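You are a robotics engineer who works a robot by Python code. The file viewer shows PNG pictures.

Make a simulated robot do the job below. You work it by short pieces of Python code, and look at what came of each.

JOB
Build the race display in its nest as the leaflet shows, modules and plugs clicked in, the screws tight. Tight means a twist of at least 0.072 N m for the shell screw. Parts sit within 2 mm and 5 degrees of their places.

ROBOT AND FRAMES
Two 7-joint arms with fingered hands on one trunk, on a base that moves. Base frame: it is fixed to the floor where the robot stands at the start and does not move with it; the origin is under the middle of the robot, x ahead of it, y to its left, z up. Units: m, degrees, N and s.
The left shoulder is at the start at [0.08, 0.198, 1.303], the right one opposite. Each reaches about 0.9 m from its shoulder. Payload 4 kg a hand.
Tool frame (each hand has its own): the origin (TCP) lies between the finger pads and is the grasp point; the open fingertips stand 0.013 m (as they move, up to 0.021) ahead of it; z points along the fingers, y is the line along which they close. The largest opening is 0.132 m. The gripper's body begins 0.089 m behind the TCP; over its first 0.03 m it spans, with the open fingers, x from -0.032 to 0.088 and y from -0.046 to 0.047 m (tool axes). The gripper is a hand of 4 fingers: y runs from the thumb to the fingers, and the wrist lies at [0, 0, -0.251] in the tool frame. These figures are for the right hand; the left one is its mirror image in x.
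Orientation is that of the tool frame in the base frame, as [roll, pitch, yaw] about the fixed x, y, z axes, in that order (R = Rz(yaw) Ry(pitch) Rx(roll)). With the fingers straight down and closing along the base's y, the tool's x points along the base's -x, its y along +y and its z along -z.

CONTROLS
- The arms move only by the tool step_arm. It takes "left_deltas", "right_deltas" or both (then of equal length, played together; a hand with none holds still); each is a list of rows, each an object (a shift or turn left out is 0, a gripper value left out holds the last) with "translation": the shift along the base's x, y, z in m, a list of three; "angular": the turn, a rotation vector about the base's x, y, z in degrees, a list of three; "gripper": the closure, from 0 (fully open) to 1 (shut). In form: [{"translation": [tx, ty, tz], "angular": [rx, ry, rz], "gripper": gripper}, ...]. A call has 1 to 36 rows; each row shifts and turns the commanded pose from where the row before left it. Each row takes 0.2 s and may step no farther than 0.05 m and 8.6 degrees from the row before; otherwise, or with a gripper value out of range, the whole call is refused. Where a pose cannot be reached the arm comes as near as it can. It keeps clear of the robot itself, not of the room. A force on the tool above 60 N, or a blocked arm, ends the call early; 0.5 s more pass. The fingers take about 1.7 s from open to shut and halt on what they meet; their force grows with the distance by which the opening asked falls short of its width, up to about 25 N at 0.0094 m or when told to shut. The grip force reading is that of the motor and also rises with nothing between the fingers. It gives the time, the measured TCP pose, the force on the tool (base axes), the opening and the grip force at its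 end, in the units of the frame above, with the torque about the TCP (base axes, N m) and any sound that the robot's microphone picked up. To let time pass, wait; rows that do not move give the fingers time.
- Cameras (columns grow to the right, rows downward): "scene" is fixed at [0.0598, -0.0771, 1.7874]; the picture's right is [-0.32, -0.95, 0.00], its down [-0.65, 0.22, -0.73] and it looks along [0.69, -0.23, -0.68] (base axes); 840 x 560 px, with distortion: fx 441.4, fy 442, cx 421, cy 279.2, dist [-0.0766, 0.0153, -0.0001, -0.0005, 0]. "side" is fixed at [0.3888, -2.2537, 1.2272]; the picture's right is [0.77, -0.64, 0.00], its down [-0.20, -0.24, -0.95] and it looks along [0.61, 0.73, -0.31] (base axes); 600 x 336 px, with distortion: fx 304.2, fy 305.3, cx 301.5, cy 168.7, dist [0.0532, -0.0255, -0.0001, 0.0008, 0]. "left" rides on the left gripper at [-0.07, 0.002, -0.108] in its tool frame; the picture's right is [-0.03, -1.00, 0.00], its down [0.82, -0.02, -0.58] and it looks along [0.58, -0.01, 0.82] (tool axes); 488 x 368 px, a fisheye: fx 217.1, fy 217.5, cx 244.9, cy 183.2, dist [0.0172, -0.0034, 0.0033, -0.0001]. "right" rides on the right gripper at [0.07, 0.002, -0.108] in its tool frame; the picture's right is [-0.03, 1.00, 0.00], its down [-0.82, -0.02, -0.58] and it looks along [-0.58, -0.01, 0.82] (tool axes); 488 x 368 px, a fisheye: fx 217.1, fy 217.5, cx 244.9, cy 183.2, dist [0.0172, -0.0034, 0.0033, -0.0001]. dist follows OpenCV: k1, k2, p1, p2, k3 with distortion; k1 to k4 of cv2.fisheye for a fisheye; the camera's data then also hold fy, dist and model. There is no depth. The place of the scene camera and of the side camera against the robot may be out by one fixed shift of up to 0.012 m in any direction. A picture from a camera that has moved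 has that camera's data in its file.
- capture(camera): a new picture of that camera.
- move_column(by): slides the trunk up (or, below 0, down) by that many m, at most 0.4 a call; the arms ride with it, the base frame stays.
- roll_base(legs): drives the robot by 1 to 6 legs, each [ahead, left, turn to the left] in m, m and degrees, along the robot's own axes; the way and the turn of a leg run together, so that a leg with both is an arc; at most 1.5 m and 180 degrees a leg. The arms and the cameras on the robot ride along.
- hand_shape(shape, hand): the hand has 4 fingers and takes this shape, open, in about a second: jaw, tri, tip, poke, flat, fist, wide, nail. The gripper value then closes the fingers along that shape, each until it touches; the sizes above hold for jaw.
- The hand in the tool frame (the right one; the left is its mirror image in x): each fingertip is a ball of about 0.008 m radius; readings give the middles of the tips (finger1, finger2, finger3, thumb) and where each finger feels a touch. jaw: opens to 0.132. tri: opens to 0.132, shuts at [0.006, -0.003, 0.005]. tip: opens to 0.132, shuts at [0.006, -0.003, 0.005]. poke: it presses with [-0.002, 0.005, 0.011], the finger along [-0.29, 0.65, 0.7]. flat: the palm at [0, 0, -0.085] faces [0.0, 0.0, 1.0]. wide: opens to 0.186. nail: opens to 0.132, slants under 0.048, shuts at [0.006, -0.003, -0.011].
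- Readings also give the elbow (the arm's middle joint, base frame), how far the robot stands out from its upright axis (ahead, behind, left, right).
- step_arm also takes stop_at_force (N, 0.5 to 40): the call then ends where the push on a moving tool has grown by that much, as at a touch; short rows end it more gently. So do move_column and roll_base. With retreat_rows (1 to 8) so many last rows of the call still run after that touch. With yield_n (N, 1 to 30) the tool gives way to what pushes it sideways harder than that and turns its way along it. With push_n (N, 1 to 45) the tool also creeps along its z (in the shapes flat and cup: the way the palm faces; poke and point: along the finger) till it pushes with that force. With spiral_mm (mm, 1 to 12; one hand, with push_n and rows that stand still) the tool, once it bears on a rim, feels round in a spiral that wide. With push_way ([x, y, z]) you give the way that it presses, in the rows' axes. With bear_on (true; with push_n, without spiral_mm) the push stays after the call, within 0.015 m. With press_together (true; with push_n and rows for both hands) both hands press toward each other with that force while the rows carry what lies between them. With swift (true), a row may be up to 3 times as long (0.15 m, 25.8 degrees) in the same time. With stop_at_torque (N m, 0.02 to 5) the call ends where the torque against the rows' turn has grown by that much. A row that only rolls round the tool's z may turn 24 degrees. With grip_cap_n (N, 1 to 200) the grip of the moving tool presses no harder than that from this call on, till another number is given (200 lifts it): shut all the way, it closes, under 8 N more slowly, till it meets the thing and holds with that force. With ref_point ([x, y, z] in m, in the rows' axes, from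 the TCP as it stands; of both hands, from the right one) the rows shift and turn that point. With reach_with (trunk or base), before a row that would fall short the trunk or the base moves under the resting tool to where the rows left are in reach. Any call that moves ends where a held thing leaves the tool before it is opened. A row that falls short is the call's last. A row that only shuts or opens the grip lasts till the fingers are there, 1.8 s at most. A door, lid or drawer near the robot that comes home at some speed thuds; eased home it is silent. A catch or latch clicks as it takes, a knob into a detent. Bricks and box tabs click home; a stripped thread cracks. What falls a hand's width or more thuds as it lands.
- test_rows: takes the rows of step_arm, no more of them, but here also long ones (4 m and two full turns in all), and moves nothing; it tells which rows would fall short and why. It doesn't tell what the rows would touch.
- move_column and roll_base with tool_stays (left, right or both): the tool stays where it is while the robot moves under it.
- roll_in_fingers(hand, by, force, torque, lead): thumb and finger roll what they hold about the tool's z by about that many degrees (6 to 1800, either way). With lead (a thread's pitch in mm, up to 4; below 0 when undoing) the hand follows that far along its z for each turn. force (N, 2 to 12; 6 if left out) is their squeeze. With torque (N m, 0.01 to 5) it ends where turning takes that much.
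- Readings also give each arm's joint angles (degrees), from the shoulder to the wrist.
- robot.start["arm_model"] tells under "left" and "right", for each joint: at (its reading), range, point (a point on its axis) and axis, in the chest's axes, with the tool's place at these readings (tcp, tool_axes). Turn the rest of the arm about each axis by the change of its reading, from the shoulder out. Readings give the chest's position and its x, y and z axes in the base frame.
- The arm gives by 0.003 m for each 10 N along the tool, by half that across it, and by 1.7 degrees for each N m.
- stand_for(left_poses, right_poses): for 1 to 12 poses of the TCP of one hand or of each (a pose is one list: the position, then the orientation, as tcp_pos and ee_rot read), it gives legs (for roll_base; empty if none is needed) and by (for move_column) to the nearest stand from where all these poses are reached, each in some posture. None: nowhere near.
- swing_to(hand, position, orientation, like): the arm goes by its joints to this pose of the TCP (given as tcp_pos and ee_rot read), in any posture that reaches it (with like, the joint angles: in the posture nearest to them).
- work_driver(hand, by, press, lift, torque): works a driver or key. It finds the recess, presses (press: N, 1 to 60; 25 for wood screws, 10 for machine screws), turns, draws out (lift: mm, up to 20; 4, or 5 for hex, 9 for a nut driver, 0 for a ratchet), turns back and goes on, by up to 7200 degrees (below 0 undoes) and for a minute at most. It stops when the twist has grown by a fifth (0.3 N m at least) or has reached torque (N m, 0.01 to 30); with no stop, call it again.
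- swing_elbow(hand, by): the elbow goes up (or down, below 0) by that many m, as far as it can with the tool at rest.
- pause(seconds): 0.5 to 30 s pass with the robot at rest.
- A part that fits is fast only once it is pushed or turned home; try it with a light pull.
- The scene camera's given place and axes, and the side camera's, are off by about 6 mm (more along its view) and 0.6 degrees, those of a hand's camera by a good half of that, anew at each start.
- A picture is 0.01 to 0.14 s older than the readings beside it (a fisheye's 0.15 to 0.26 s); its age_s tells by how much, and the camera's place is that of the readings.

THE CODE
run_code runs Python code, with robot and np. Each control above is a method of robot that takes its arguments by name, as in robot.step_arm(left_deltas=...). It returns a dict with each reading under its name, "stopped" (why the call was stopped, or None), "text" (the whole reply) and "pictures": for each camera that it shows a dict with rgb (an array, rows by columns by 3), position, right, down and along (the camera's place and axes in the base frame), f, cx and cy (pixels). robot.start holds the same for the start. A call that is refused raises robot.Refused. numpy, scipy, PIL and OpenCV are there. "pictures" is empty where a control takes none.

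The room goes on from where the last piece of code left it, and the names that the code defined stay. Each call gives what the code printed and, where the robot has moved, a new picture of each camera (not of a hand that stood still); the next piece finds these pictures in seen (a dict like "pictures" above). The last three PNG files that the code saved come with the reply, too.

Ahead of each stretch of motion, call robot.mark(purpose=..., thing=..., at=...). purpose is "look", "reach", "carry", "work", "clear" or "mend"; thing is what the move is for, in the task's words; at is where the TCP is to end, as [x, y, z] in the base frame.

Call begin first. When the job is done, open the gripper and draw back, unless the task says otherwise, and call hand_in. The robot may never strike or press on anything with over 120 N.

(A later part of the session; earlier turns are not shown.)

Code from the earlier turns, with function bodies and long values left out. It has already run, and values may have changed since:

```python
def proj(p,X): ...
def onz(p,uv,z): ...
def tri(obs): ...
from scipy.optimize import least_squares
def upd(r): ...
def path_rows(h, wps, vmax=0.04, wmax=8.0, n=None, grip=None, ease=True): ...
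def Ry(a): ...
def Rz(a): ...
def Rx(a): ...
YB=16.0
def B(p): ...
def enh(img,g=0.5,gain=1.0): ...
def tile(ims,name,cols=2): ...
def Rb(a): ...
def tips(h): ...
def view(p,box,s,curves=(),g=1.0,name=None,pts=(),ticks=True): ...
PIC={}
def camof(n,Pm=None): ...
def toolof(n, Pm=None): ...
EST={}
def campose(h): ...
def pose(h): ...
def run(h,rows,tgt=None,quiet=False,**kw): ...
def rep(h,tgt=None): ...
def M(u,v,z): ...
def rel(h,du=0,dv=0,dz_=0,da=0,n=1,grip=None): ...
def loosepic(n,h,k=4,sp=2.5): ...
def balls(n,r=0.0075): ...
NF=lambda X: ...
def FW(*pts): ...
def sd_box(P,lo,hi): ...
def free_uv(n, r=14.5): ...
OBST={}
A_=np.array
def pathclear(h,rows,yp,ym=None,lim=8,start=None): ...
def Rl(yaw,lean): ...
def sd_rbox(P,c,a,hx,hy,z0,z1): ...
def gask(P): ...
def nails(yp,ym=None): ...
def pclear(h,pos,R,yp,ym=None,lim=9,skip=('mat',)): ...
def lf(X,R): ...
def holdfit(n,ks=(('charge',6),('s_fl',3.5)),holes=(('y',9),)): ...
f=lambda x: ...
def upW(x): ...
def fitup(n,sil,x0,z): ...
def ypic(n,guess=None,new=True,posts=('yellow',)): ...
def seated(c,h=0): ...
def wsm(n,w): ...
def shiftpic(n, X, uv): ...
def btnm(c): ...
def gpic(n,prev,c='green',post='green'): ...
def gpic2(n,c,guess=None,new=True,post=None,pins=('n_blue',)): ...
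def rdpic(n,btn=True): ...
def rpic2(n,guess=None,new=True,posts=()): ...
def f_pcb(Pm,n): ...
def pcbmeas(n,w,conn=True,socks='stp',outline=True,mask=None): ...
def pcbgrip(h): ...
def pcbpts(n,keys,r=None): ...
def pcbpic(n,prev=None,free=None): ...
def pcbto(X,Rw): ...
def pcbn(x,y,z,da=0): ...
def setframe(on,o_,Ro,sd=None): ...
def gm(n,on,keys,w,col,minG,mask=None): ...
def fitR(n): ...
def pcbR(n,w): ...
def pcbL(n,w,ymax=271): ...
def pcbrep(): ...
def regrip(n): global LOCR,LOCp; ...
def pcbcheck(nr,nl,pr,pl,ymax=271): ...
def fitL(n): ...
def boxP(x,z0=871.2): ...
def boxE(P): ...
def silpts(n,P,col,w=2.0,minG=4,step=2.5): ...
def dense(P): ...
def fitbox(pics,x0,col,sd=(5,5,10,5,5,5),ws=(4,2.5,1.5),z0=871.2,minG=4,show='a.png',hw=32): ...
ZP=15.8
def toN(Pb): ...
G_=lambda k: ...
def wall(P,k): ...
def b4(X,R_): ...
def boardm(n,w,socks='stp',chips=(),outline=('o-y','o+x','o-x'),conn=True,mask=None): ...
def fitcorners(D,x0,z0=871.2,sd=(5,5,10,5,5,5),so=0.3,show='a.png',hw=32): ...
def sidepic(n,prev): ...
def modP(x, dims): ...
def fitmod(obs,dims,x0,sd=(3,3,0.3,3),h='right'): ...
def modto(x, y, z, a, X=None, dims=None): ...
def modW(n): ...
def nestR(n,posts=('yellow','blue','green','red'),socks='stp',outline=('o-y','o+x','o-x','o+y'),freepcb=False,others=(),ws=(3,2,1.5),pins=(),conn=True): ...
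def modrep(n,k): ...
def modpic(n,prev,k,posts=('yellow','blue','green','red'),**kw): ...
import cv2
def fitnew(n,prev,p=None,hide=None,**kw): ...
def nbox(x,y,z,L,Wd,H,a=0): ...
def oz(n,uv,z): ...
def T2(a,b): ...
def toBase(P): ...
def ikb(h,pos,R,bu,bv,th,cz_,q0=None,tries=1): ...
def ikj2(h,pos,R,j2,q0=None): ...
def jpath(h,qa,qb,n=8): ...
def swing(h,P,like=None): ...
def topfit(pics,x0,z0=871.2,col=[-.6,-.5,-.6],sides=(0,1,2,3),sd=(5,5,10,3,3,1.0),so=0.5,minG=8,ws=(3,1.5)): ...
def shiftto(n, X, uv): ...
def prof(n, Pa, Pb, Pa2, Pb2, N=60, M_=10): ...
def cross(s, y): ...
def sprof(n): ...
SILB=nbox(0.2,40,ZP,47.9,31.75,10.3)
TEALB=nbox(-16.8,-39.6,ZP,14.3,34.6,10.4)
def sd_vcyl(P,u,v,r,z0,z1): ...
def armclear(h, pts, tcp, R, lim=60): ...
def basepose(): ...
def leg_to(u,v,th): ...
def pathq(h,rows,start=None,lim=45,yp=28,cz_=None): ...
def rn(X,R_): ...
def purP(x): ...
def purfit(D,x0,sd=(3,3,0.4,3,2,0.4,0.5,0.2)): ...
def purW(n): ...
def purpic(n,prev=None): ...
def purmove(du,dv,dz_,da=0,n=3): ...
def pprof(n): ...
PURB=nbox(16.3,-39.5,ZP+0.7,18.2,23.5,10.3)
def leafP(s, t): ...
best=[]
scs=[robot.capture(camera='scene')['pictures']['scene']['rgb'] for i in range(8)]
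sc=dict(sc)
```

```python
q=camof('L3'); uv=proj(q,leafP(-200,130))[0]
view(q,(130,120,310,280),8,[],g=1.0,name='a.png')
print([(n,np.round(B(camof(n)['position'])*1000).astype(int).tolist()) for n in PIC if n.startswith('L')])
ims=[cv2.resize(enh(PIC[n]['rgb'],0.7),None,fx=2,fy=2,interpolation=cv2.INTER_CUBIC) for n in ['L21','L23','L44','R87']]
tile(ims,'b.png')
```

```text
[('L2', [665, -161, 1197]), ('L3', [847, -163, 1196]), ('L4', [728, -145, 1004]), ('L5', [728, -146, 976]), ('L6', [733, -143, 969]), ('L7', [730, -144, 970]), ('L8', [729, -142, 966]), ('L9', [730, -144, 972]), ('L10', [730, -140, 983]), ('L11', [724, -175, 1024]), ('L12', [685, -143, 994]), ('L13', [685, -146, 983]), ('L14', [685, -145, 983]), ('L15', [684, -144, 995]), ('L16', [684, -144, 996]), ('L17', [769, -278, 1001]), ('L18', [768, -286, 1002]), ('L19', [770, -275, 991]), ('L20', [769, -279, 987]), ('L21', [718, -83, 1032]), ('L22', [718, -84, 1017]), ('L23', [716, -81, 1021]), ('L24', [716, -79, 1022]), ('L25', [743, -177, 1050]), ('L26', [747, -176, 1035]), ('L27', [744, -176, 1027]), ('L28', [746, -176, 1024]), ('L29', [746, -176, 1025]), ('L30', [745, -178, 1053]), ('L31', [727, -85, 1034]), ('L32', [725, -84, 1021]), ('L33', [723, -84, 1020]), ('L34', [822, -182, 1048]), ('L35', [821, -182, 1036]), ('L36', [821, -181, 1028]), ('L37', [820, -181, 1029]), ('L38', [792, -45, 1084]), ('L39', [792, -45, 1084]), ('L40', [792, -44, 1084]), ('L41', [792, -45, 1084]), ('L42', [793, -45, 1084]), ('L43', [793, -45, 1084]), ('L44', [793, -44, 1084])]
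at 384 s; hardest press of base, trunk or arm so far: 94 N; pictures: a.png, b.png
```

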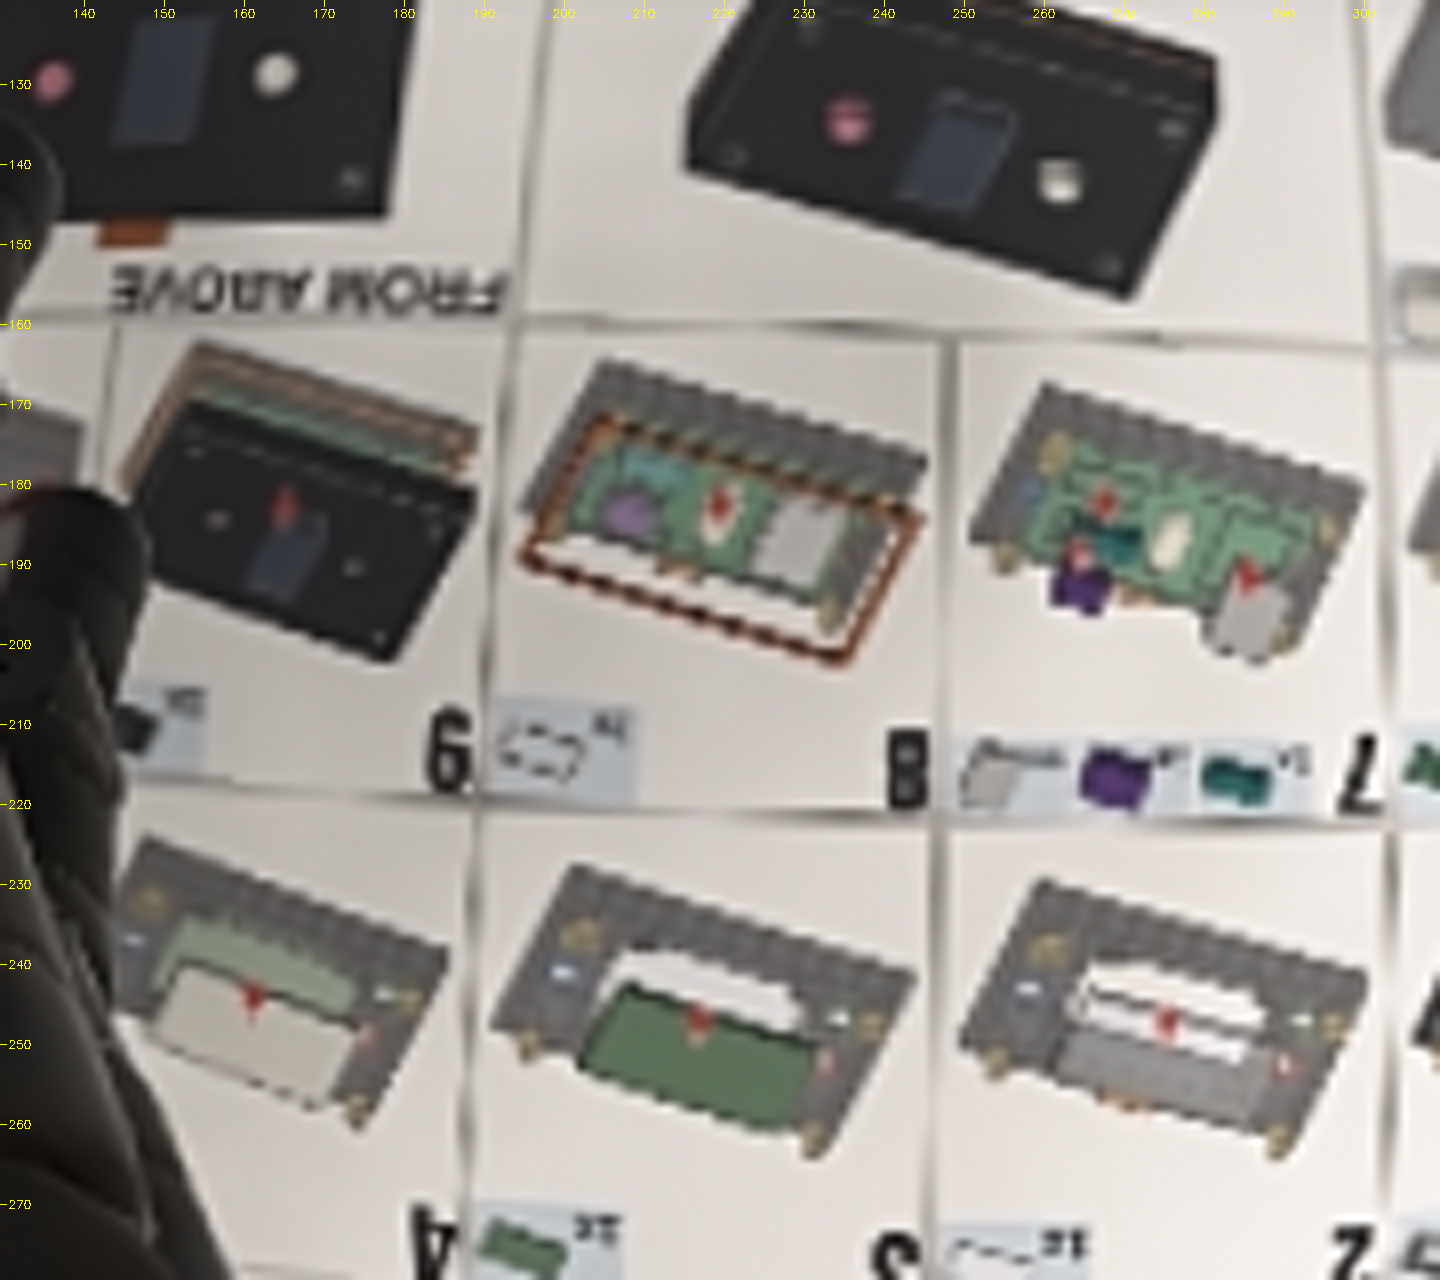

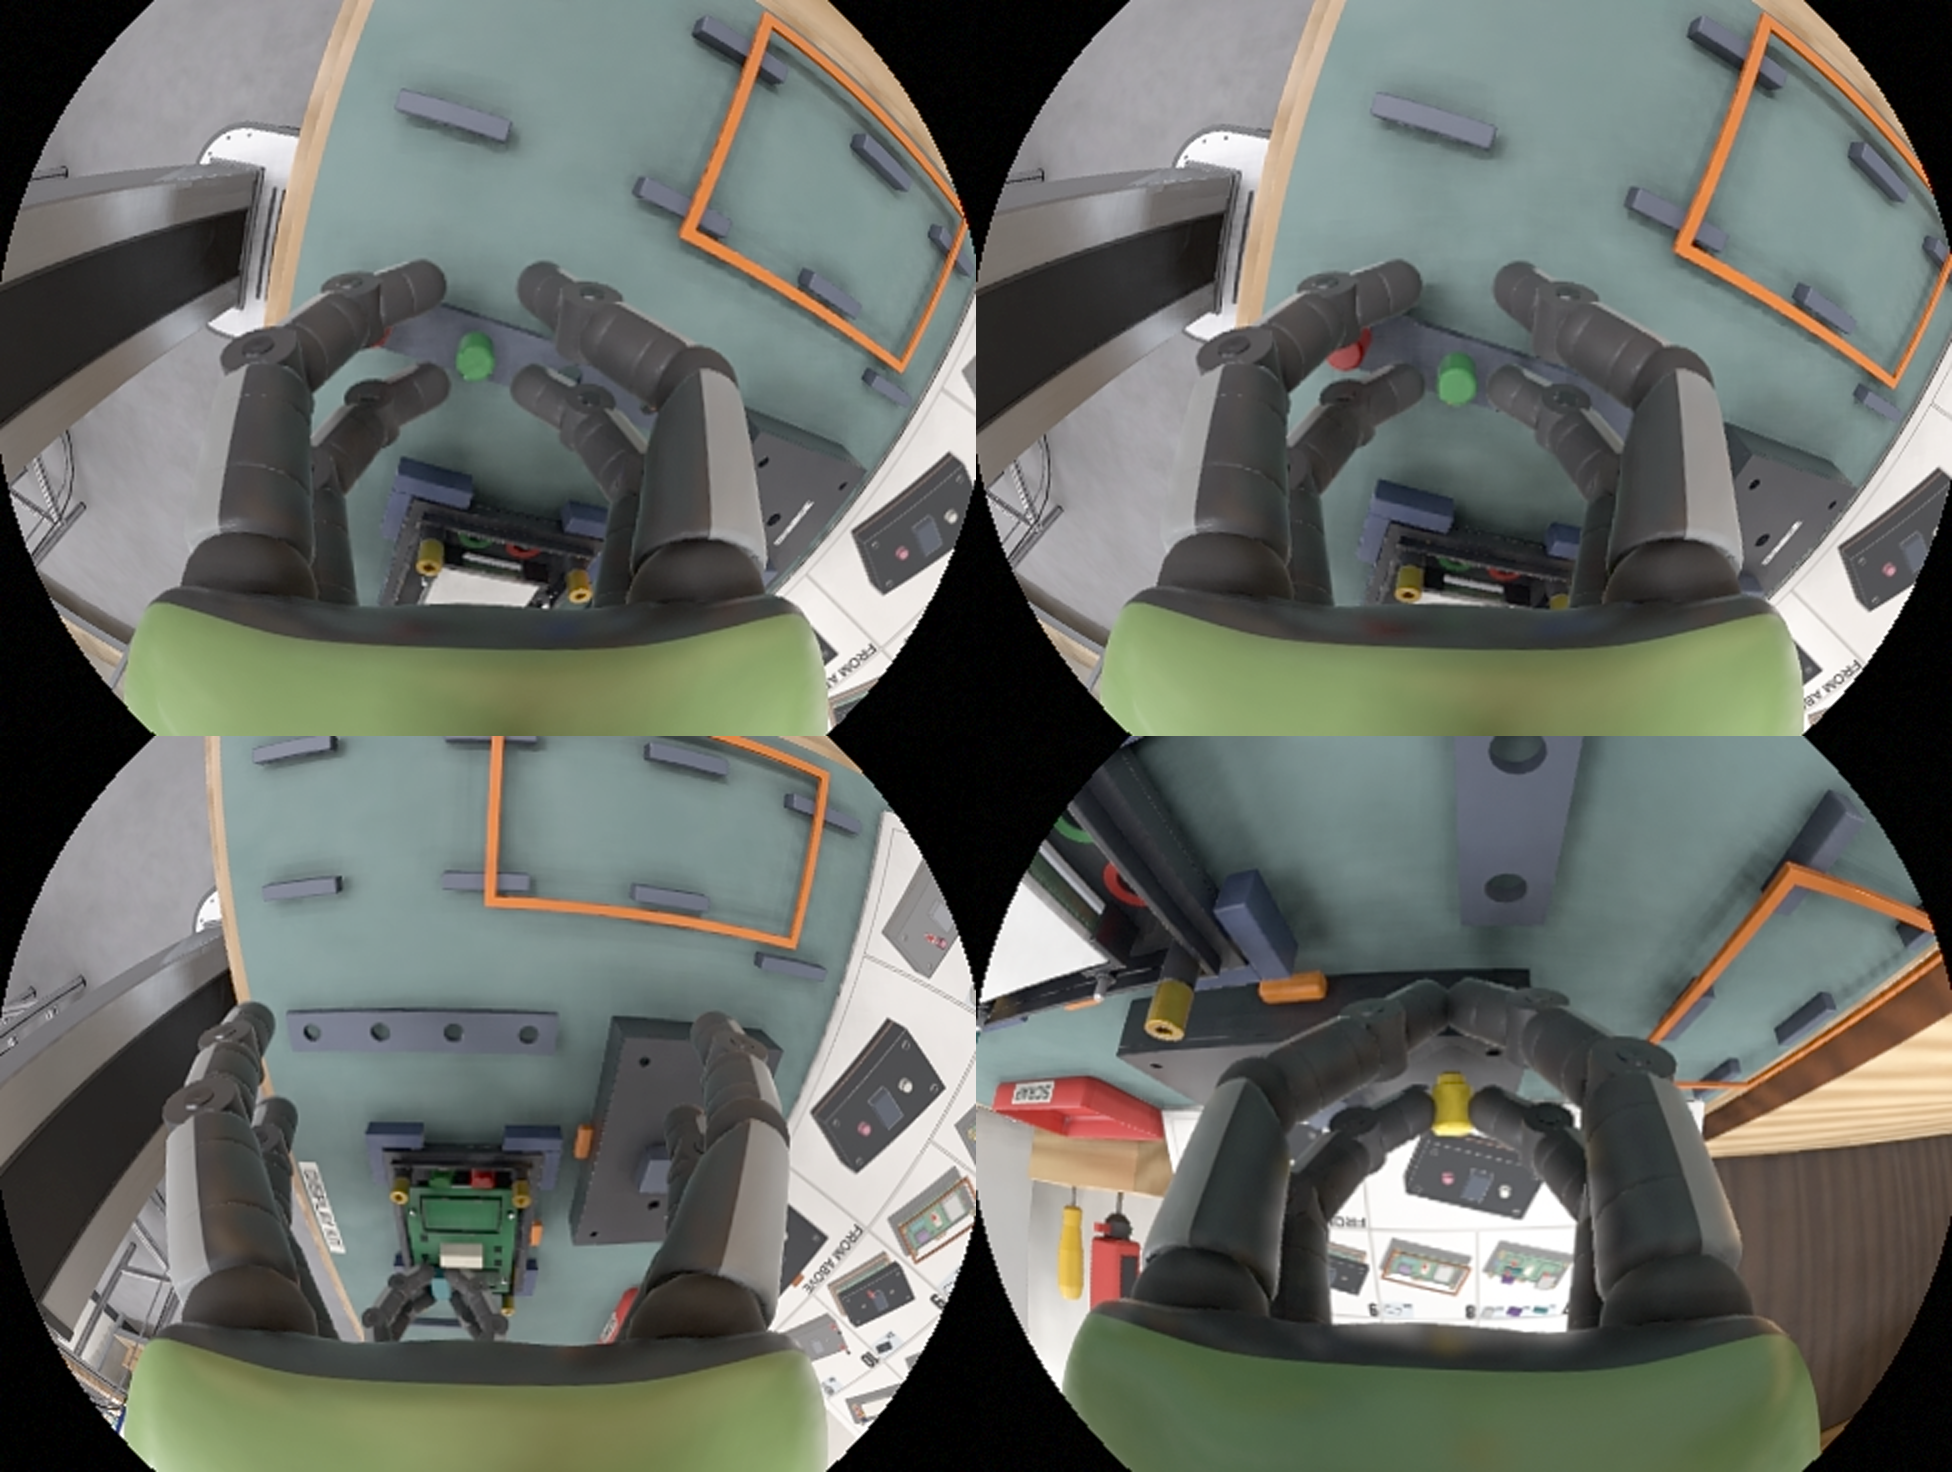

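```python
ims=[view(camof('R129'),(230,55,340,125),8,[],g=0.45),view(camof('R119'),(215,55,325,125),8,[],g=0.45),view(camof('R87'),(20,30,180,150),5,[],g=0.45),view(camof('R132'),(180,150,290,220),8,[],g=0.45)]
tile(ims,'a.png')
print([(n,np.round(NF(camof(n)['position'])).astype(int).tolist()) for n in PIC if n[0] in 'RL' and np.linalg.norm(NF(camof(n)['position']))<175])
```

```text
[('R16', [-6, -75, 132]), ('R17', [-7, -74, 126]), ('R18', [-7, -73, 119]), ('R19', [-8, -73, 116]), ('R20', [-7, -73, 116]), ('R21', [-6, -73, 153]), ('R25', [-5, -62, 135]), ('R26', [-5, -67, 127]), ('R27', [-6, -67, 122]), ('R28', [-6, -66, 122]), ('R29', [-6, -65, 118]), ('R30', [-6, -72, 156]), ('R38', [-6, -69, 135]), ('R39', [-3, -68, 126]), ('R40', [-3, -69, 124]), ('R41', [-4, -68, 123]), ('R42', [-5, -68, 121]), ('R43', [-5, -68, 121]), ('R44', [-4, -68, 119]), ('L17', [-8, 27, 120]), ('L18', [-9, 19, 120]), ('L19', [-7, 30, 109]), ('L20', [-7, 26, 106]), ('R53', [-7, -64, 155]), ('R54', [-8, -65, 151]), ('R55', [-7, -66, 150]), ('R56', [-7, -64, 157]), ('R57', [-56, 148, 57]), ('R58', [-53, 148, 44]), ('R59', [-52, 148, 42]), ('R60', [-52, 147, 43]), ('R80', [-53, 149, 51]), ('R87', [-48, 150, 77]), ('R88', [-48, 150, 68]), ('R89', [-48, 150, 68]), ('R106', [-66, 8, 160]), ('R107', [-66, 8, 150]), ('R108', [-66, 8, 141]), ('R110', [-4, -133, 112]), ('R111', [-5, -132, 112]), ('R127', [-65, 39, 153]), ('R128', [-65, 42, 146]), ('R129', [-65, 41, 142]), ('R130', [-66, 41, 144]), ('R138', [-50, -31, 146]), ('R139', [-44, -36, 138]), ('R140', [-46, -35, 136]), ('R141', [-46, -36, 133]), ('R142', [-46, -37, 133])]
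at 384 s; hardest press of base, trunk or arm so far: 94 N; pictures: a.png
```

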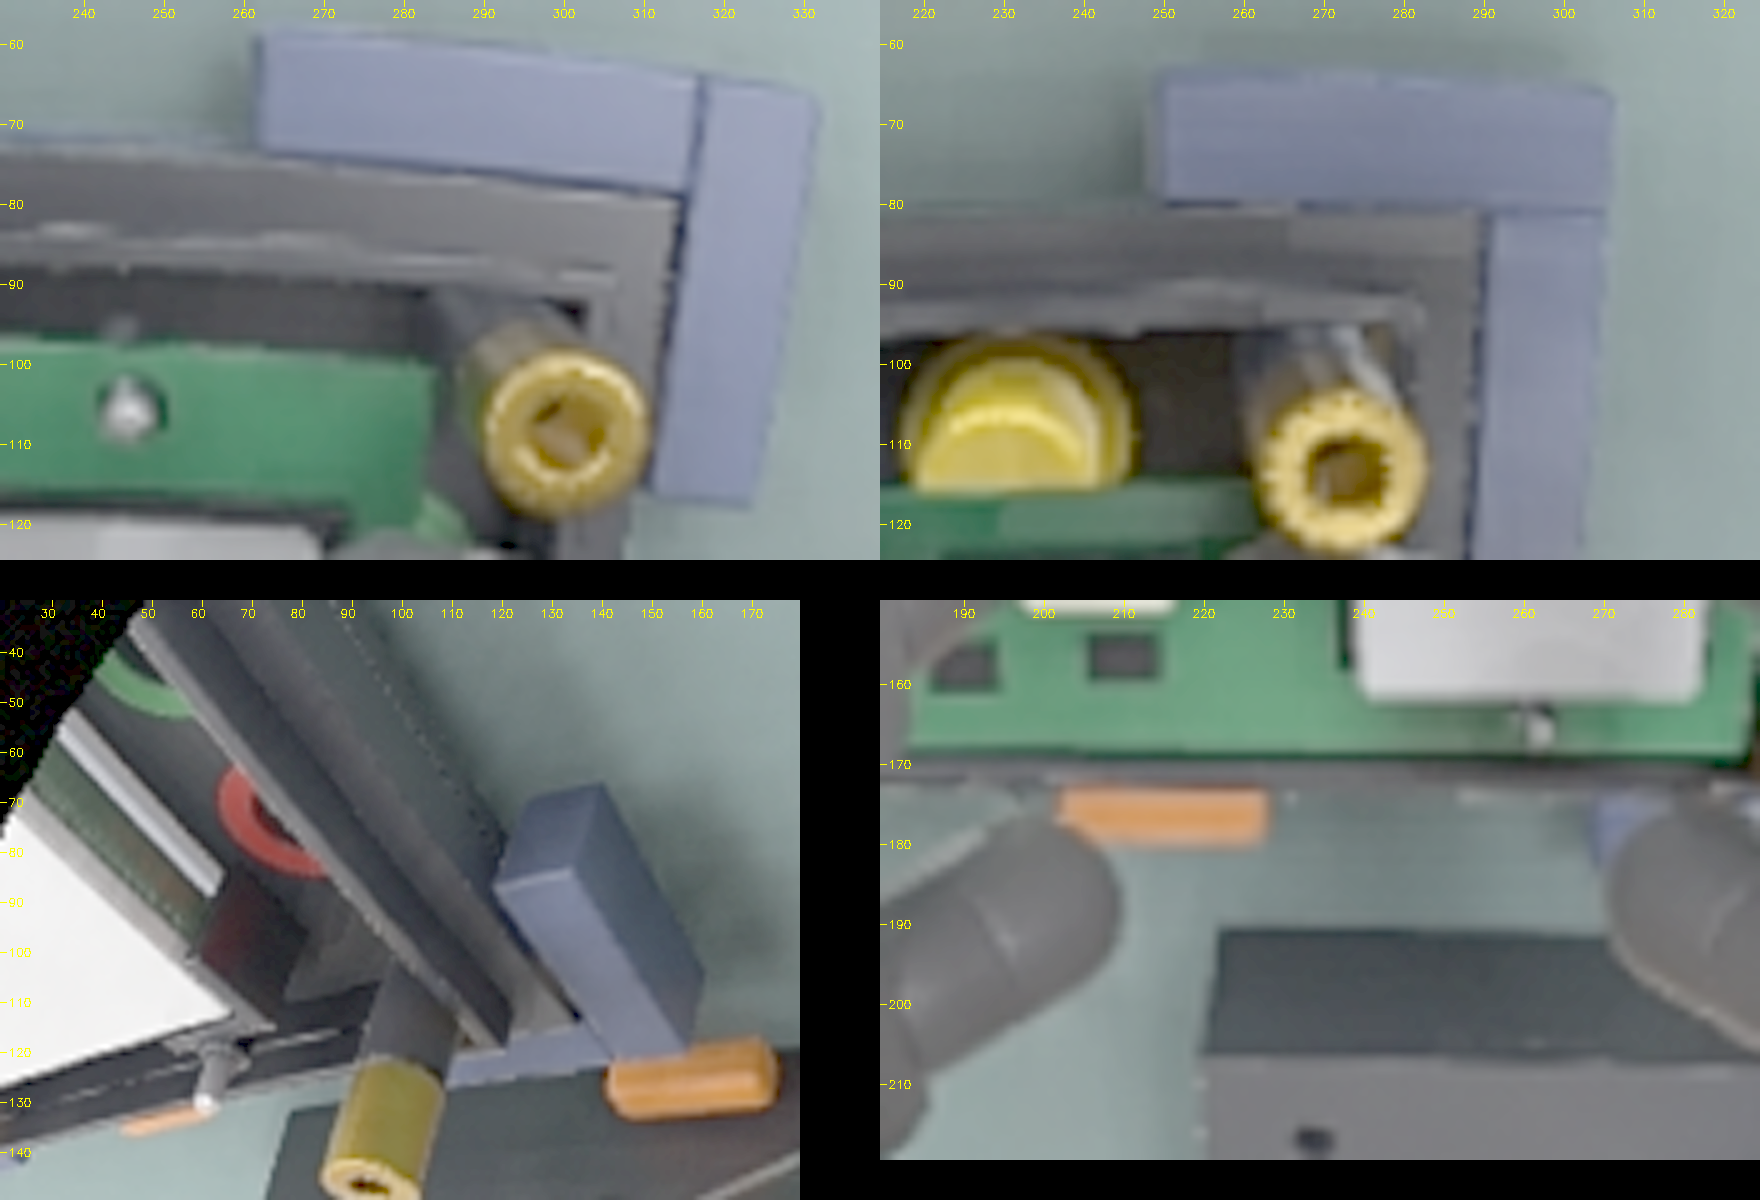

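```python
def symfit(obs,x0,sd=(5,5,5)):
    f=lambda x:np.r_[np.concatenate([proj(camof(n),FW((sx*x[0],sy*x[1],x[2])))[0]-uv for n,sx,sy,uv in obs])/0.5,(x-np.array(x0))/np.array(sd)]
    s=least_squares(f,x0); return np.round(s.x,1),np.round(s.fun[:-3]*0.5,1)
print('post chk R87',proj(camof('R87'),FW((36.2,70.1,32.2))), 'pin',proj(camof('R87'),FW((32.3,42.1,20.1))))
print('ledge',symfit([('R129',-1,1,(314.3,79.3)),('R119',-1,-1,(289.5,80.7)),('R87',1,1,(134,113.8))],[50,84,5]))
print('lip top outer',symfit([('R129',-1,1,(306.3,88.3)),('R119',-1,-1,(282,92)),('R87',1,1,(119,119.5))],[44,78,11]))
print('lip bottom outer',symfit([('R87',1,1,(121.5,113.7))],[44.2,77.5,5],(0.1,5,5)))
print('block top inner',symfit([('R129',-1,1,(315.8,78.3)),('R119',-1,-1,(290.8,80.7)),('R87',1,1,(136,113.5))],[50,84,5]))
print('block end',symfit([('R129',-1,1,(262,73.3)),('R132',1,1,(268.5,173))],[50,52,5],(0.5,5,3)))
for n,uv in [('R132',(202.3,179.8)),('R132',(228,180)),('R143',(274.3,133.3)),('R143',(299.6,133.6))]: print(n,[NF(onz(camof(n),np.array([uv],float),FW((0,0,z))[0][2])[0]).tolist() for z in (0,5)])
ims=[view(camof('L44'),(230,0,430,120),8,[],g=0.8)]
tile(ims,'a.png',1)
ims=[view(camof('L21'),(325,0,488,200),5,[],g=0.8),view(camof('L44'),(240,230,300,270),12,[],g=0.6)]
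tile(ims,'b.png',2)
```

```text
post chk R87 [[ 92.7196 150.3034]] pin [[ 60.3786 132.8099]]
ledge (array([49.3, 83.7,  3.5]), array([-1.2,  0.5,  0.1, -0.5,  0.7,  0.5]))
lip top outer (array([43.8, 77.5, 10.1]), array([-1. ,  0.5,  0.2, -0.6,  0.4,  0.4]))
lip bottom outer (array([44.2, 77.5,  5.5]), array([-0., -0.]))
block top inner (array([50.1, 84.3,  3.1]), array([-1.8,  0.3, -0. , -1.6,  0.3,  0.9]))
block end (array([50.1, 50.7,  2.8]), array([-0.4,  0.1,  0.6,  0.1]))
R132 [[60.6, -12.5, 0.0], [57.1, -11.3, 5.0]]
R132 [[60.4, 12.4, 0.0], [57.0, 12.9, 5.0]]
R143 [[60.1, -11.3, 0.0], [57.2, -12.1, 5.0]]
R143 [[59.9, 13.4, 0.0], [57.0, 12.0, 5.0]]
at 384 s; hardest press of base, trunk or arm so far: 94 N; pictures: a.png, b.png
```

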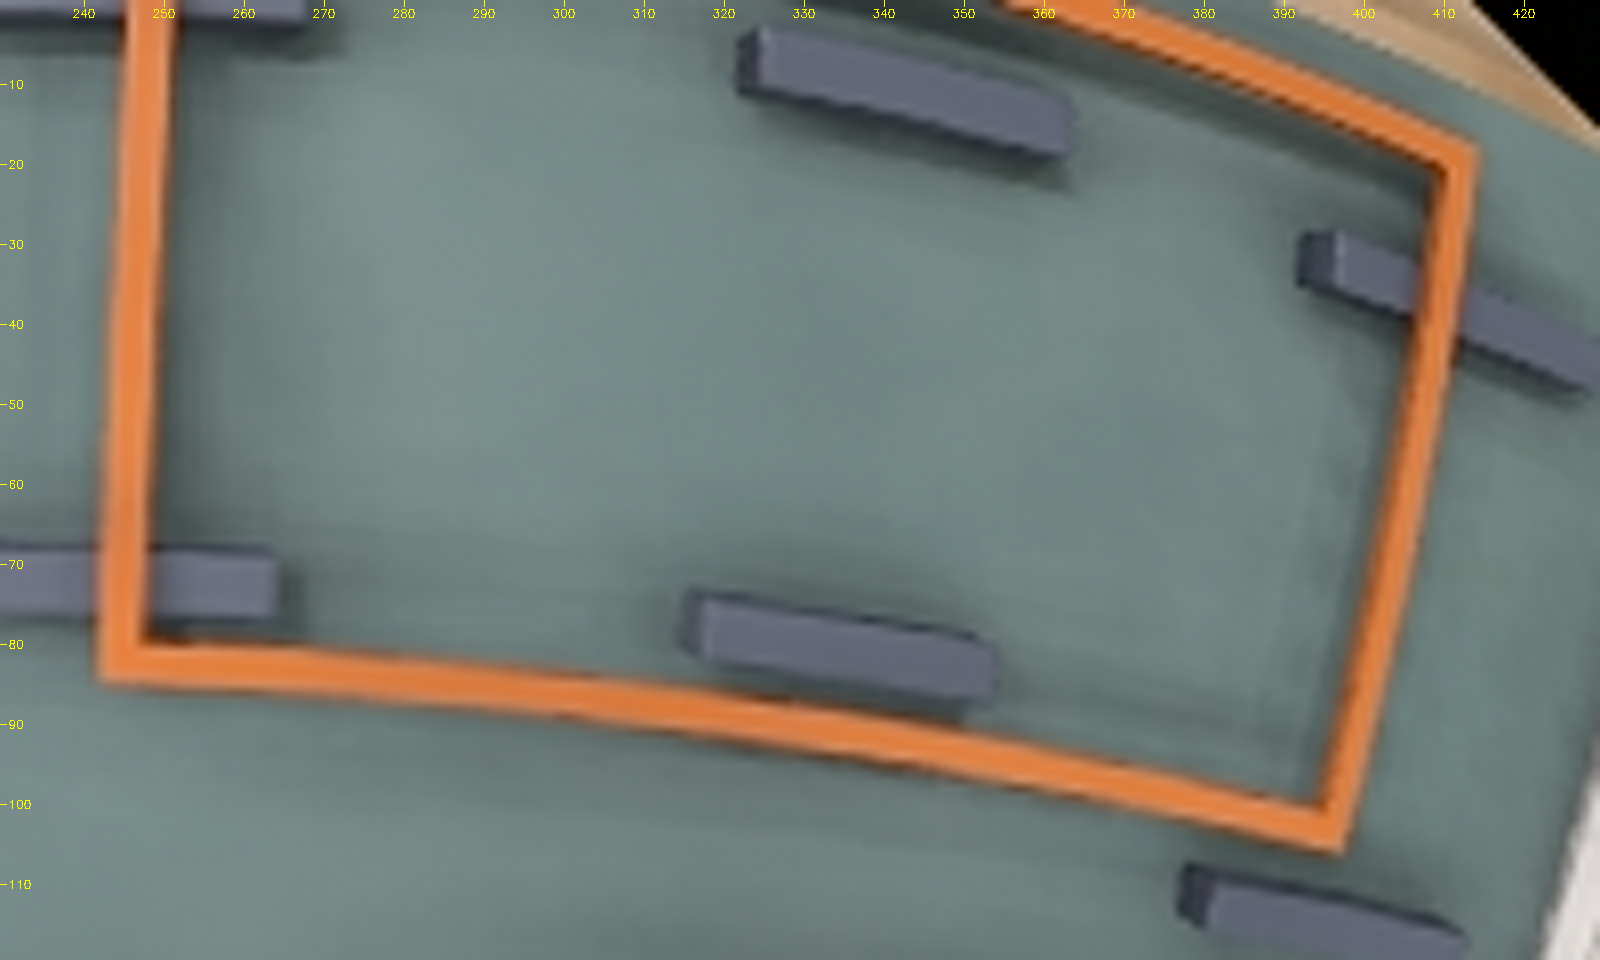

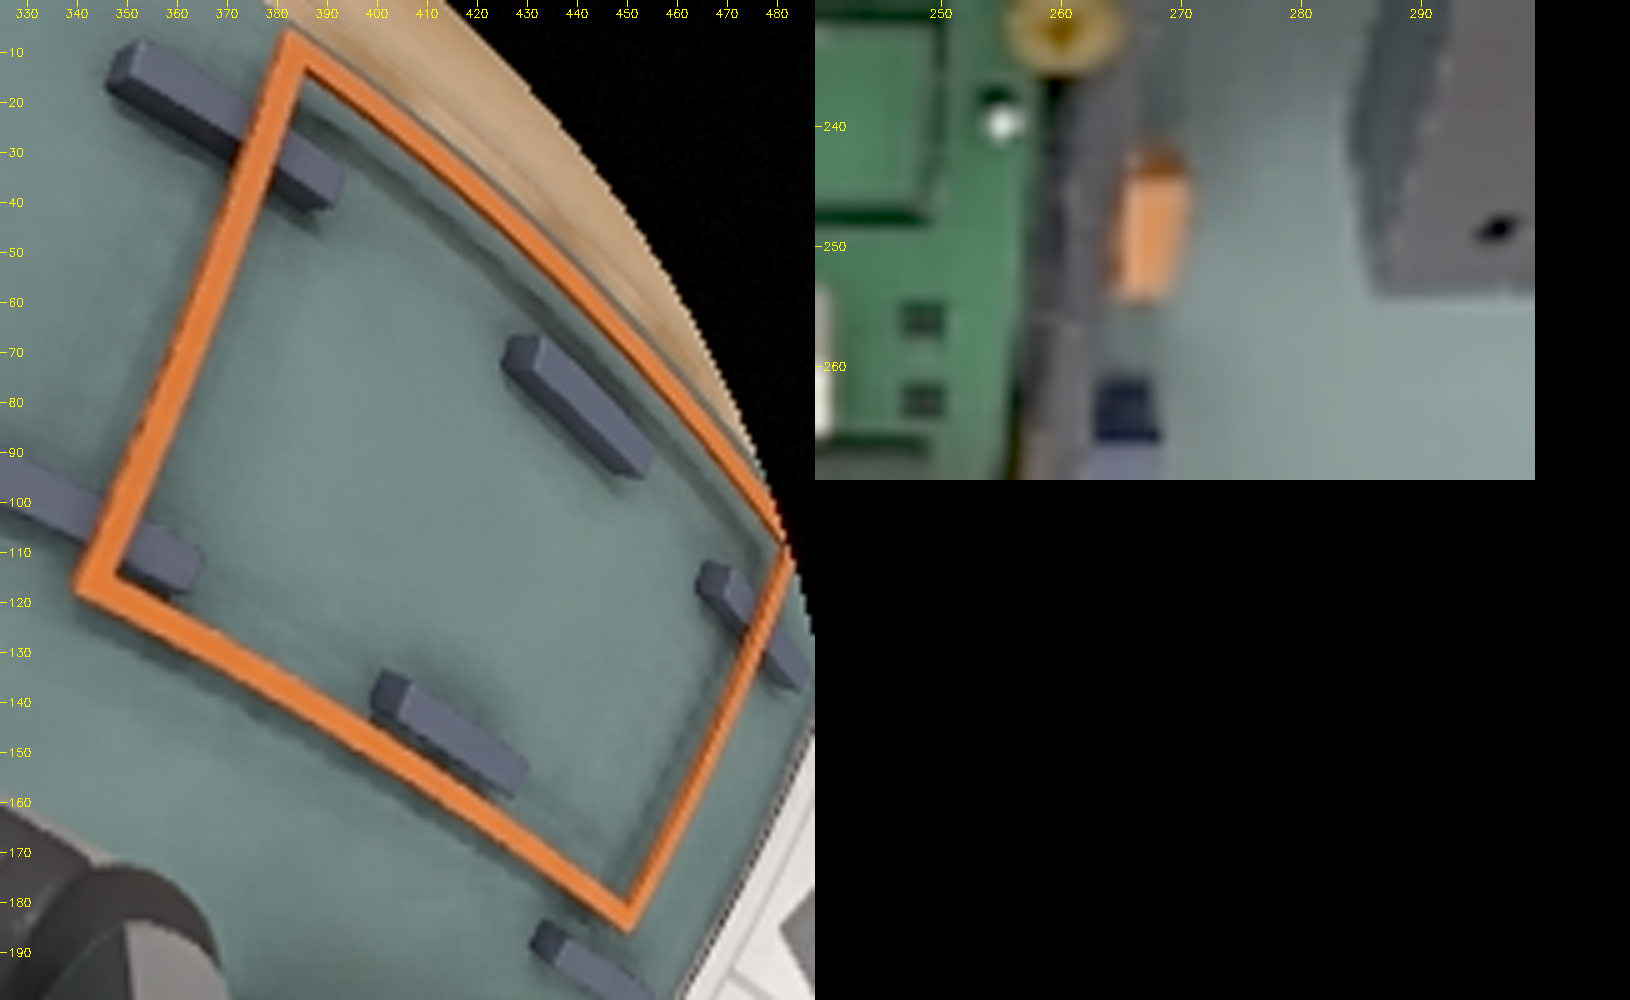

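```python
def gasC(x,N=24):
    # x: pos(3, mm bench), yaw, pitch, roll, L, W of the centre line -> 4 lines (world)
    L,Wd=x[6:8]; R_=Rz(YB+x[3])@Ry(x[4])@Rx(x[5]); f=np.linspace(-0.44,0.44,N)
    ls=[np.c_[f*L,np.full(N,s*Wd/2),np.zeros(N)] for s in (1,-1)]+[np.c_[np.full(N,s*L/2),f*Wd,np.zeros(N)] for s in (1,-1)]
    return [M(*x[:3])+l*1e-3@R_.T for l in ls]
def barpts(q,im,line,w=7,fm=None):
    uv=proj(q,line); tg=np.gradient(uv,axis=0); nr=np.c_[-tg[:,1],tg[:,0]]; nr/=np.linalg.norm(nr,axis=1)[:,None]; s=np.linspace(-w,w,int(w*8)+1); out=[]
    d=line-q['position']; front=(d@q['along'])/np.linalg.norm(d,axis=1)>0.3
    for i in range(len(uv)):
        P=(uv[i]+np.outer(s,nr[i])).astype(np.float32)
        if not front[i] or P.min()<1 or P[:,0].max()>im.shape[1]-2 or P[:,1].max()>im.shape[0]-2: continue
        if fm is not None and fm[P[::4,1].round().astype(int),P[::4,0].round().astype(int)].any(): continue
        c=cv2.remap(im,P[:,0][None],P[:,1][None],cv2.INTER_LINEAR)[0]; o_=c[:,0]-c[:,2]*0.5-c[:,1]*0.5
        if c.sum(1).min()<25 and im.shape[1]==488 and np.hypot(*(uv[i]-[245,183]))>235: continue
        b=max(o_[0],o_[-1]); m=o_.max()
        if m-b<25 or b>0.35*m: continue
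        wt=np.clip((o_-(b+0.3*(m-b)))/(0.4*(m-b)),0,1); k=np.sum(wt*s)/wt.sum(); out.append((i,uv[i]+k*nr[i],nr[i],wt.sum()*(s[1]-s[0])))
    return out
def gasfit(cams,x0,sd=(5,5,3,3,3,3,3,3),so=0.5,ws=(9,7),verbose=True):
    x=np.array(x0,float); x00=x.copy(); offs=np.zeros((len(cams),2))
    for w in ws:
        S=[]
        for j,q in enumerate(cams):
            im=q.get('f32',q['rgb']).astype(np.float32)
            for k,l in enumerate(gasC(x)):
                o_=barpts(q,im,l,w if im.shape[1]==488 else 4,q.get('fm'))
                if len(o_)>2: S.append((j,k,np.array([a[0] for a in o_]),np.array([a[1] for a in o_]),np.array([a[2] for a in o_]),np.mean([a[3] for a in o_])))
        def fn(y):
            C=gasC(y[:8]); o=y[8:].reshape(-1,2)
            return np.concatenate([np.sum((proj(cams[j],C[k][i])+o[j]-e)*nr,1)/0.5 for j,k,i,e,nr,_ in S]+[(y[:8]-x00)/np.array(sd),y[8:]/so])
        s=least_squares(fn,np.r_[x,offs.ravel()],loss='soft_l1'); x=s.x[:8]; offs=s.x[8:].reshape(-1,2)
    if verbose: print('gasket',np.round(x,2),'sd',np.round(np.sqrt(np.diag(np.linalg.pinv(s.jac.T@s.jac)))[:8],2),'offs',np.round(offs,1).tolist(),'rms',np.round(np.std(s.fun)*0.5,2),[(j,k,len(i),round(wd,1)) for j,k,i,e,nr,wd in S])
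    return x
G0=[877,-29,881.2,-1.5,0,0,163.5,95.5]
GA=gasfit([camof(n) for n in ['L44','L21','L23','L31','R143','R132','R127','R87']],G0,so=0.7,ws=(11,9,8))
GA1=gasfit([camof(n) for n in ['L44']],GA,sd=(5,5,0.01,3,0.01,0.01,3,3),so=0.01)
```

```text
gasket [873.94 -30.5  881.19  -1.14   0.3    0.19 163.2   95.19] sd [0.52 0.41 0.59 0.07 0.13 0.16 0.63 0.44] offs [[0.1, -0.5], [-0.4, 0.3], [-0.0, 0.4], [0.6, -0.1], [1.7, 0.8], [2.3, 1.3], [2.3, 1.9], [3.4, 0.7]] rms 0.29 [(0, 0, 4, np.float64(4.4)), (0, 1, 24, np.float64(5.1)), (0, 2, 24, np.float64(4.8)), (0, 3, 20, np.float64(5.7)), (1, 0, 3, np.float64(3.7)), (1, 1, 24, np.float64(5.4)), (1, 2, 20, np.float64(4.2)), (1, 3, 23, np.float64(6.9)), (2, 1, 24, np.float64(5.7)), (2, 2, 13, np.float64(4.1)), (2, 3, 23, np.float64(7.3)), (3, 1, 17, np.float64(6.3)), (3, 3, 7, np.float64(7.1)), (4, 1, 23, np.float64(3.8)), (4, 2, 16, np.float64(4.1)), (4, 3, 12, np.float64(4.2)), (5, 0, 12, np.float64(3.9)), (5, 1, 20, np.float64(3.9)), (5, 2, 16, np.float64(3.8)), (5, 3, 23, np.float64(4.6)), (6, 0, 14, np.float64(3.8)), (6, 1, 18, np.float64(4.0)), (6, 2, 12, np.float64(3.7)), (6, 3, 23, np.float64(4.9)), (7, 0, 10, np.float64(4.1)), (7, 1, 16, np.float64(5.9)), (7, 2, 9, np.float64(3.6)), (7, 3, 16, np.float64(8.3))]
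gasket [874.   -29.99 881.19  -1.15   0.3    0.19 163.04  95.1 ] sd [0.09 0.15 0.01 0.12 0.01 0.01 0.18 0.3 ] offs [[-0.0, 0.0]] rms 0.06 [(0, 0, 5, np.float64(4.6)), (0, 1, 24, np.float64(5.1)), (0, 2, 24, np.float64(4.8)), (0, 3, 19, np.float64(5.7))]
at 384 s; hardest press of base, trunk or arm so far: 94 N; pictures: none, as the robot has not moved
```

```python
X,e=tri([(sc,(207,513)),(robot.start['pictures']['side'],(67,123.5))]); print('desk corner',B(X)*1000,e)
def arcsweep(leg,hs=('left','right'),N=6):
    u0,v0,t0=basepose(); out={}
    for h in hs:
        d=Rz(-t0)@(B(pose(h)[0])*1000-[u0,v0,0]); L=[]
        for f in np.linspace(0,1,N+1):
            dt=leg[2]*f; b=np.array([u0,v0,0])+Rz(t0+dt/2)@np.array([leg[0],leg[1],0])*f*1000*np.sinc(np.radians(dt)/2/np.pi); L.append((np.round(b[:2]).tolist(),np.round(b+Rz(t0+dt)@d).tolist()))
        print(h,L)
leg=leg_to(346,-400,15); print(leg); arcsweep(leg)
for P,R_ in [(M(874,-30,885),Rb(-1)),(M(777,-306,891),Rb(-90)),(M(908,-220,908),Rb(0)),(M(777,-306,928),Rb(180))]:
    print(ikb('left',P,R_,346,-400,15,1405,tries=3)[:2])
for P,R_ in [(M(1074,-509,1065),Rb(180)),(M(1074,-509,1140),Rb(180))]: print(ikb('right',P,R_,346,-400,15,1420,tries=3)[:2])
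```

```text
desk corner [535.4251  87.5385 870.8009] [[-0.9, -5.3], [-1.7, 0.8]]
[0.1732053036028967, 0.2284565744131202, -43.400000000000006]
left [([344.0, -680.0], [292.0, -91.0, 971.0]), ([329.0, -634.0], [352.0, -44.0, 971.0]), ([321.0, -587.0], [418.0, -4.0, 971.0]), ([318.0, -540.0], [488.0, 26.0, 971.0]), ([321.0, -492.0], [561.0, 48.0, 971.0]), ([331.0, -445.0], [636.0, 61.0, 971.0]), ([346.0, -400.0], [713.0, 63.0, 971.0])]
right [([344.0, -680.0], [813.0, -349.0, 961.0]), ([329.0, -634.0], [836.0, -365.0, 961.0]), ([321.0, -587.0], [858.0, -384.0, 961.0]), ([318.0, -540.0], [876.0, -405.0, 961.0]), ([321.0, -492.0], [892.0, -429.0, 961.0]), ([331.0, -445.0], [905.0, -455.0, 961.0]), ([346.0, -400.0], [914.0, -482.0, 961.0])]
([2, 35, -1, 59, 142, 115, 33], np.float64(0.0))
([-31, -3, 39, 65, 136, 125, -28], np.float64(0.0))
([-18, 35, 5, 56, 140, 118, 53], np.float64(0.0))
([-31, -9, 55, 56, 134, 128, -120], np.float64(0.0))
([9, 52, 16, 36, 134, 129, 50], np.float64(0.0))
([9, 53, 28, 27, 127, 139, 43], np.float64(0.0))
at 384 s; hardest press of base, trunk or arm so far: 94 N; pictures: none, as the robot has not moved
```

```python
robot.mark(purpose='reach',thing='gasket',at=M(874,-30,900).round(4).tolist())
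r=upd(robot.roll_base(legs=[leg]))
for h in ('right','left'): EST[h]=campose(h); rep(h)
print(basepose(),B(np.array(r['chest position'])))
```

```text
t=385.9 right cam [ 924.9 -477.6  960.7] [136.94   8.17   0.34] | read [ 924.2 -478.5  959. ] [136.9   8.2   0.4]
   F [-0.4  0.6  0.6] T [-0.01, 0.0, 0.03] open 0.0928 grip 0.0 q [-0.2, 1.4, 35.1, 75.8, 120.1, 138.0, 93.4]
   > hardest press of base, trunk or arm so far: 94 N
t=385.9 left cam [721.5  66.4 965.5] [-75.17  -0.11  -0.1 ] | read [721.6  65.6 966.9] [-75.2  -0.2  -0.2]
   F [-0.7 -0.2  0.3] T [0.01, 0.01, -0.01] open 0.1322 grip 0.0 q [21.4, -8.7, 55.5, 62.5, 125.7, 140.6, -76.2]
   > hardest press of base, trunk or arm so far: 94 N
(np.float64(346.5380640321246), np.float64(-398.662338548385), 15.2) [ 0.3565 -0.3952  1.4089]
at 386 s; hardest press of base, trunk or arm so far: 94 N; pictures: scene, right, left, side
```

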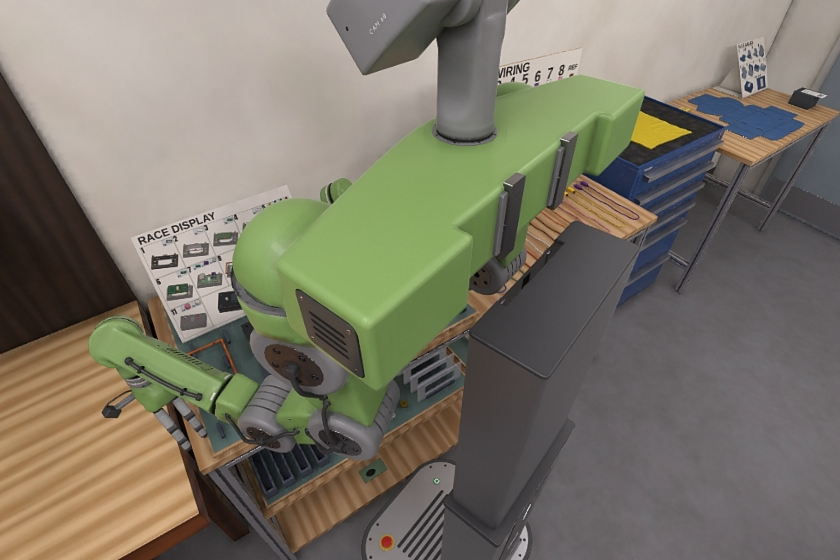

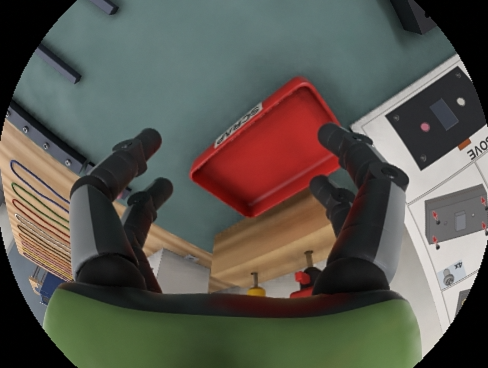

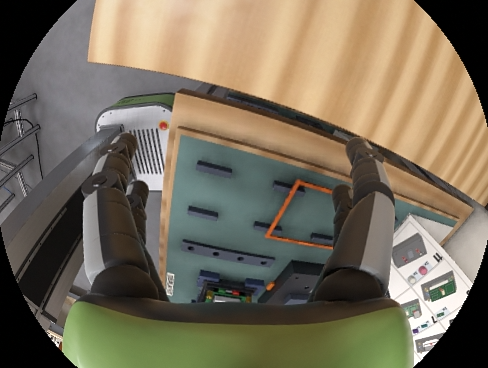

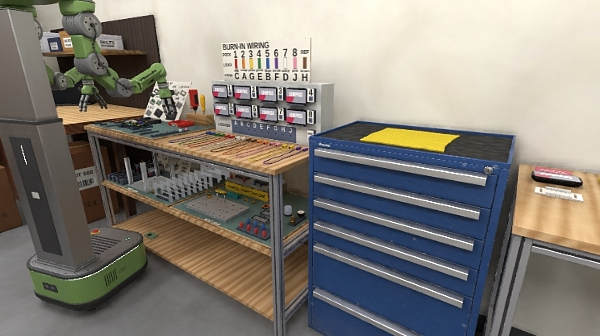

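```python
ZBL=5.5
def bl(X,R_): return (np.array(X)-R_@np.array([0,0,ZBL*1e-3]),R_)
R1=Rb(-1.15); P1=bl(M(874,-30,881.2+12),R1)
rows=path_rows('left',[(M(850,-15,945),Rb(-10)),(P1[0]+M(0,0,22),R1),P1],0.035,8,grip=0.13)
print(pathclear('left',rows,65,lim=20)); tr=robot.test_rows(left_deltas=rows)['text']; print(tr[:60]); assert tr.startswith('every row')
robot.mark(purpose='reach',thing='gasket',at=P1[0].round(4).tolist())
r=run('left',rows+rel('left',n=2),P1)
n='L45'; loosepic(n,'left',6,0.8); free_uv(n); q=camof(n)
GA2=gasfit([q],GA,sd=(5,5,2,3,1,1,0.3,0.3),so=0.01,ws=(11,8,8))
t,R=toolof(n); print('in tool',np.round((M(*GA2[:3])-t)@R*1000,1),tips('left')*1000)
view(q,(90,0,400,290),4,gasC(GA2)+[balls(n)],g=0.8,name='a.png')
```

```text
{'gasket': (9.7, 10, 0), 'mat': (14.2, 10, 0), 'rails': (19.6, 10, 0)}
every row is in reach
left fingertips at the last pose, as n
t=389.2 left cam [871.5 -34.5 900.2] [-1.26 -0.11  0.01] | read [871.9 -33.9 902. ] [-1.3 -0.2  0.1] | aim [874.  -30.  898.7] [-1.15  0.   -0.  ]
   F [-0.9 -0.   0.6] T [0.02, 0.01, -0.01] open 0.1138 grip 0.0 q [2.3, 24.5, 16.3, 56.3, 139.4, 119.4, 30.9]
   > left_mean force: [-0.01, 0.17, -0.12]
   > right_mean force: [-0.07, -0.07, -0.15]
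   > hardest press of base, trunk or arm so far: 94 N
gasket [874.22 -27.83 879.46  -1.33  -0.01  -0.16 163.17  95.2 ] sd [0.15 0.1  0.28 0.07 0.18 0.28 0.28 0.22] offs [[-0.0, -0.0]] rms 0.11 [(0, 0, 23, np.float64(6.7)), (0, 1, 24, np.float64(6.9)), (0, 2, 24, np.float64(5.1)), (0, 3, 24, np.float64(8.0))]
in tool [ 2.5 -6.8 20.8] [[-18.2  64.6   5.2]
 [ 17.9  64.6   5.4]
 [ 17.8 -64.6   4.6]
 [-17.9 -64.6   4.4]]
at 389 s; hardest press of base, trunk or arm so far: 94 N; pictures: scene, right, left, side, a.png
```

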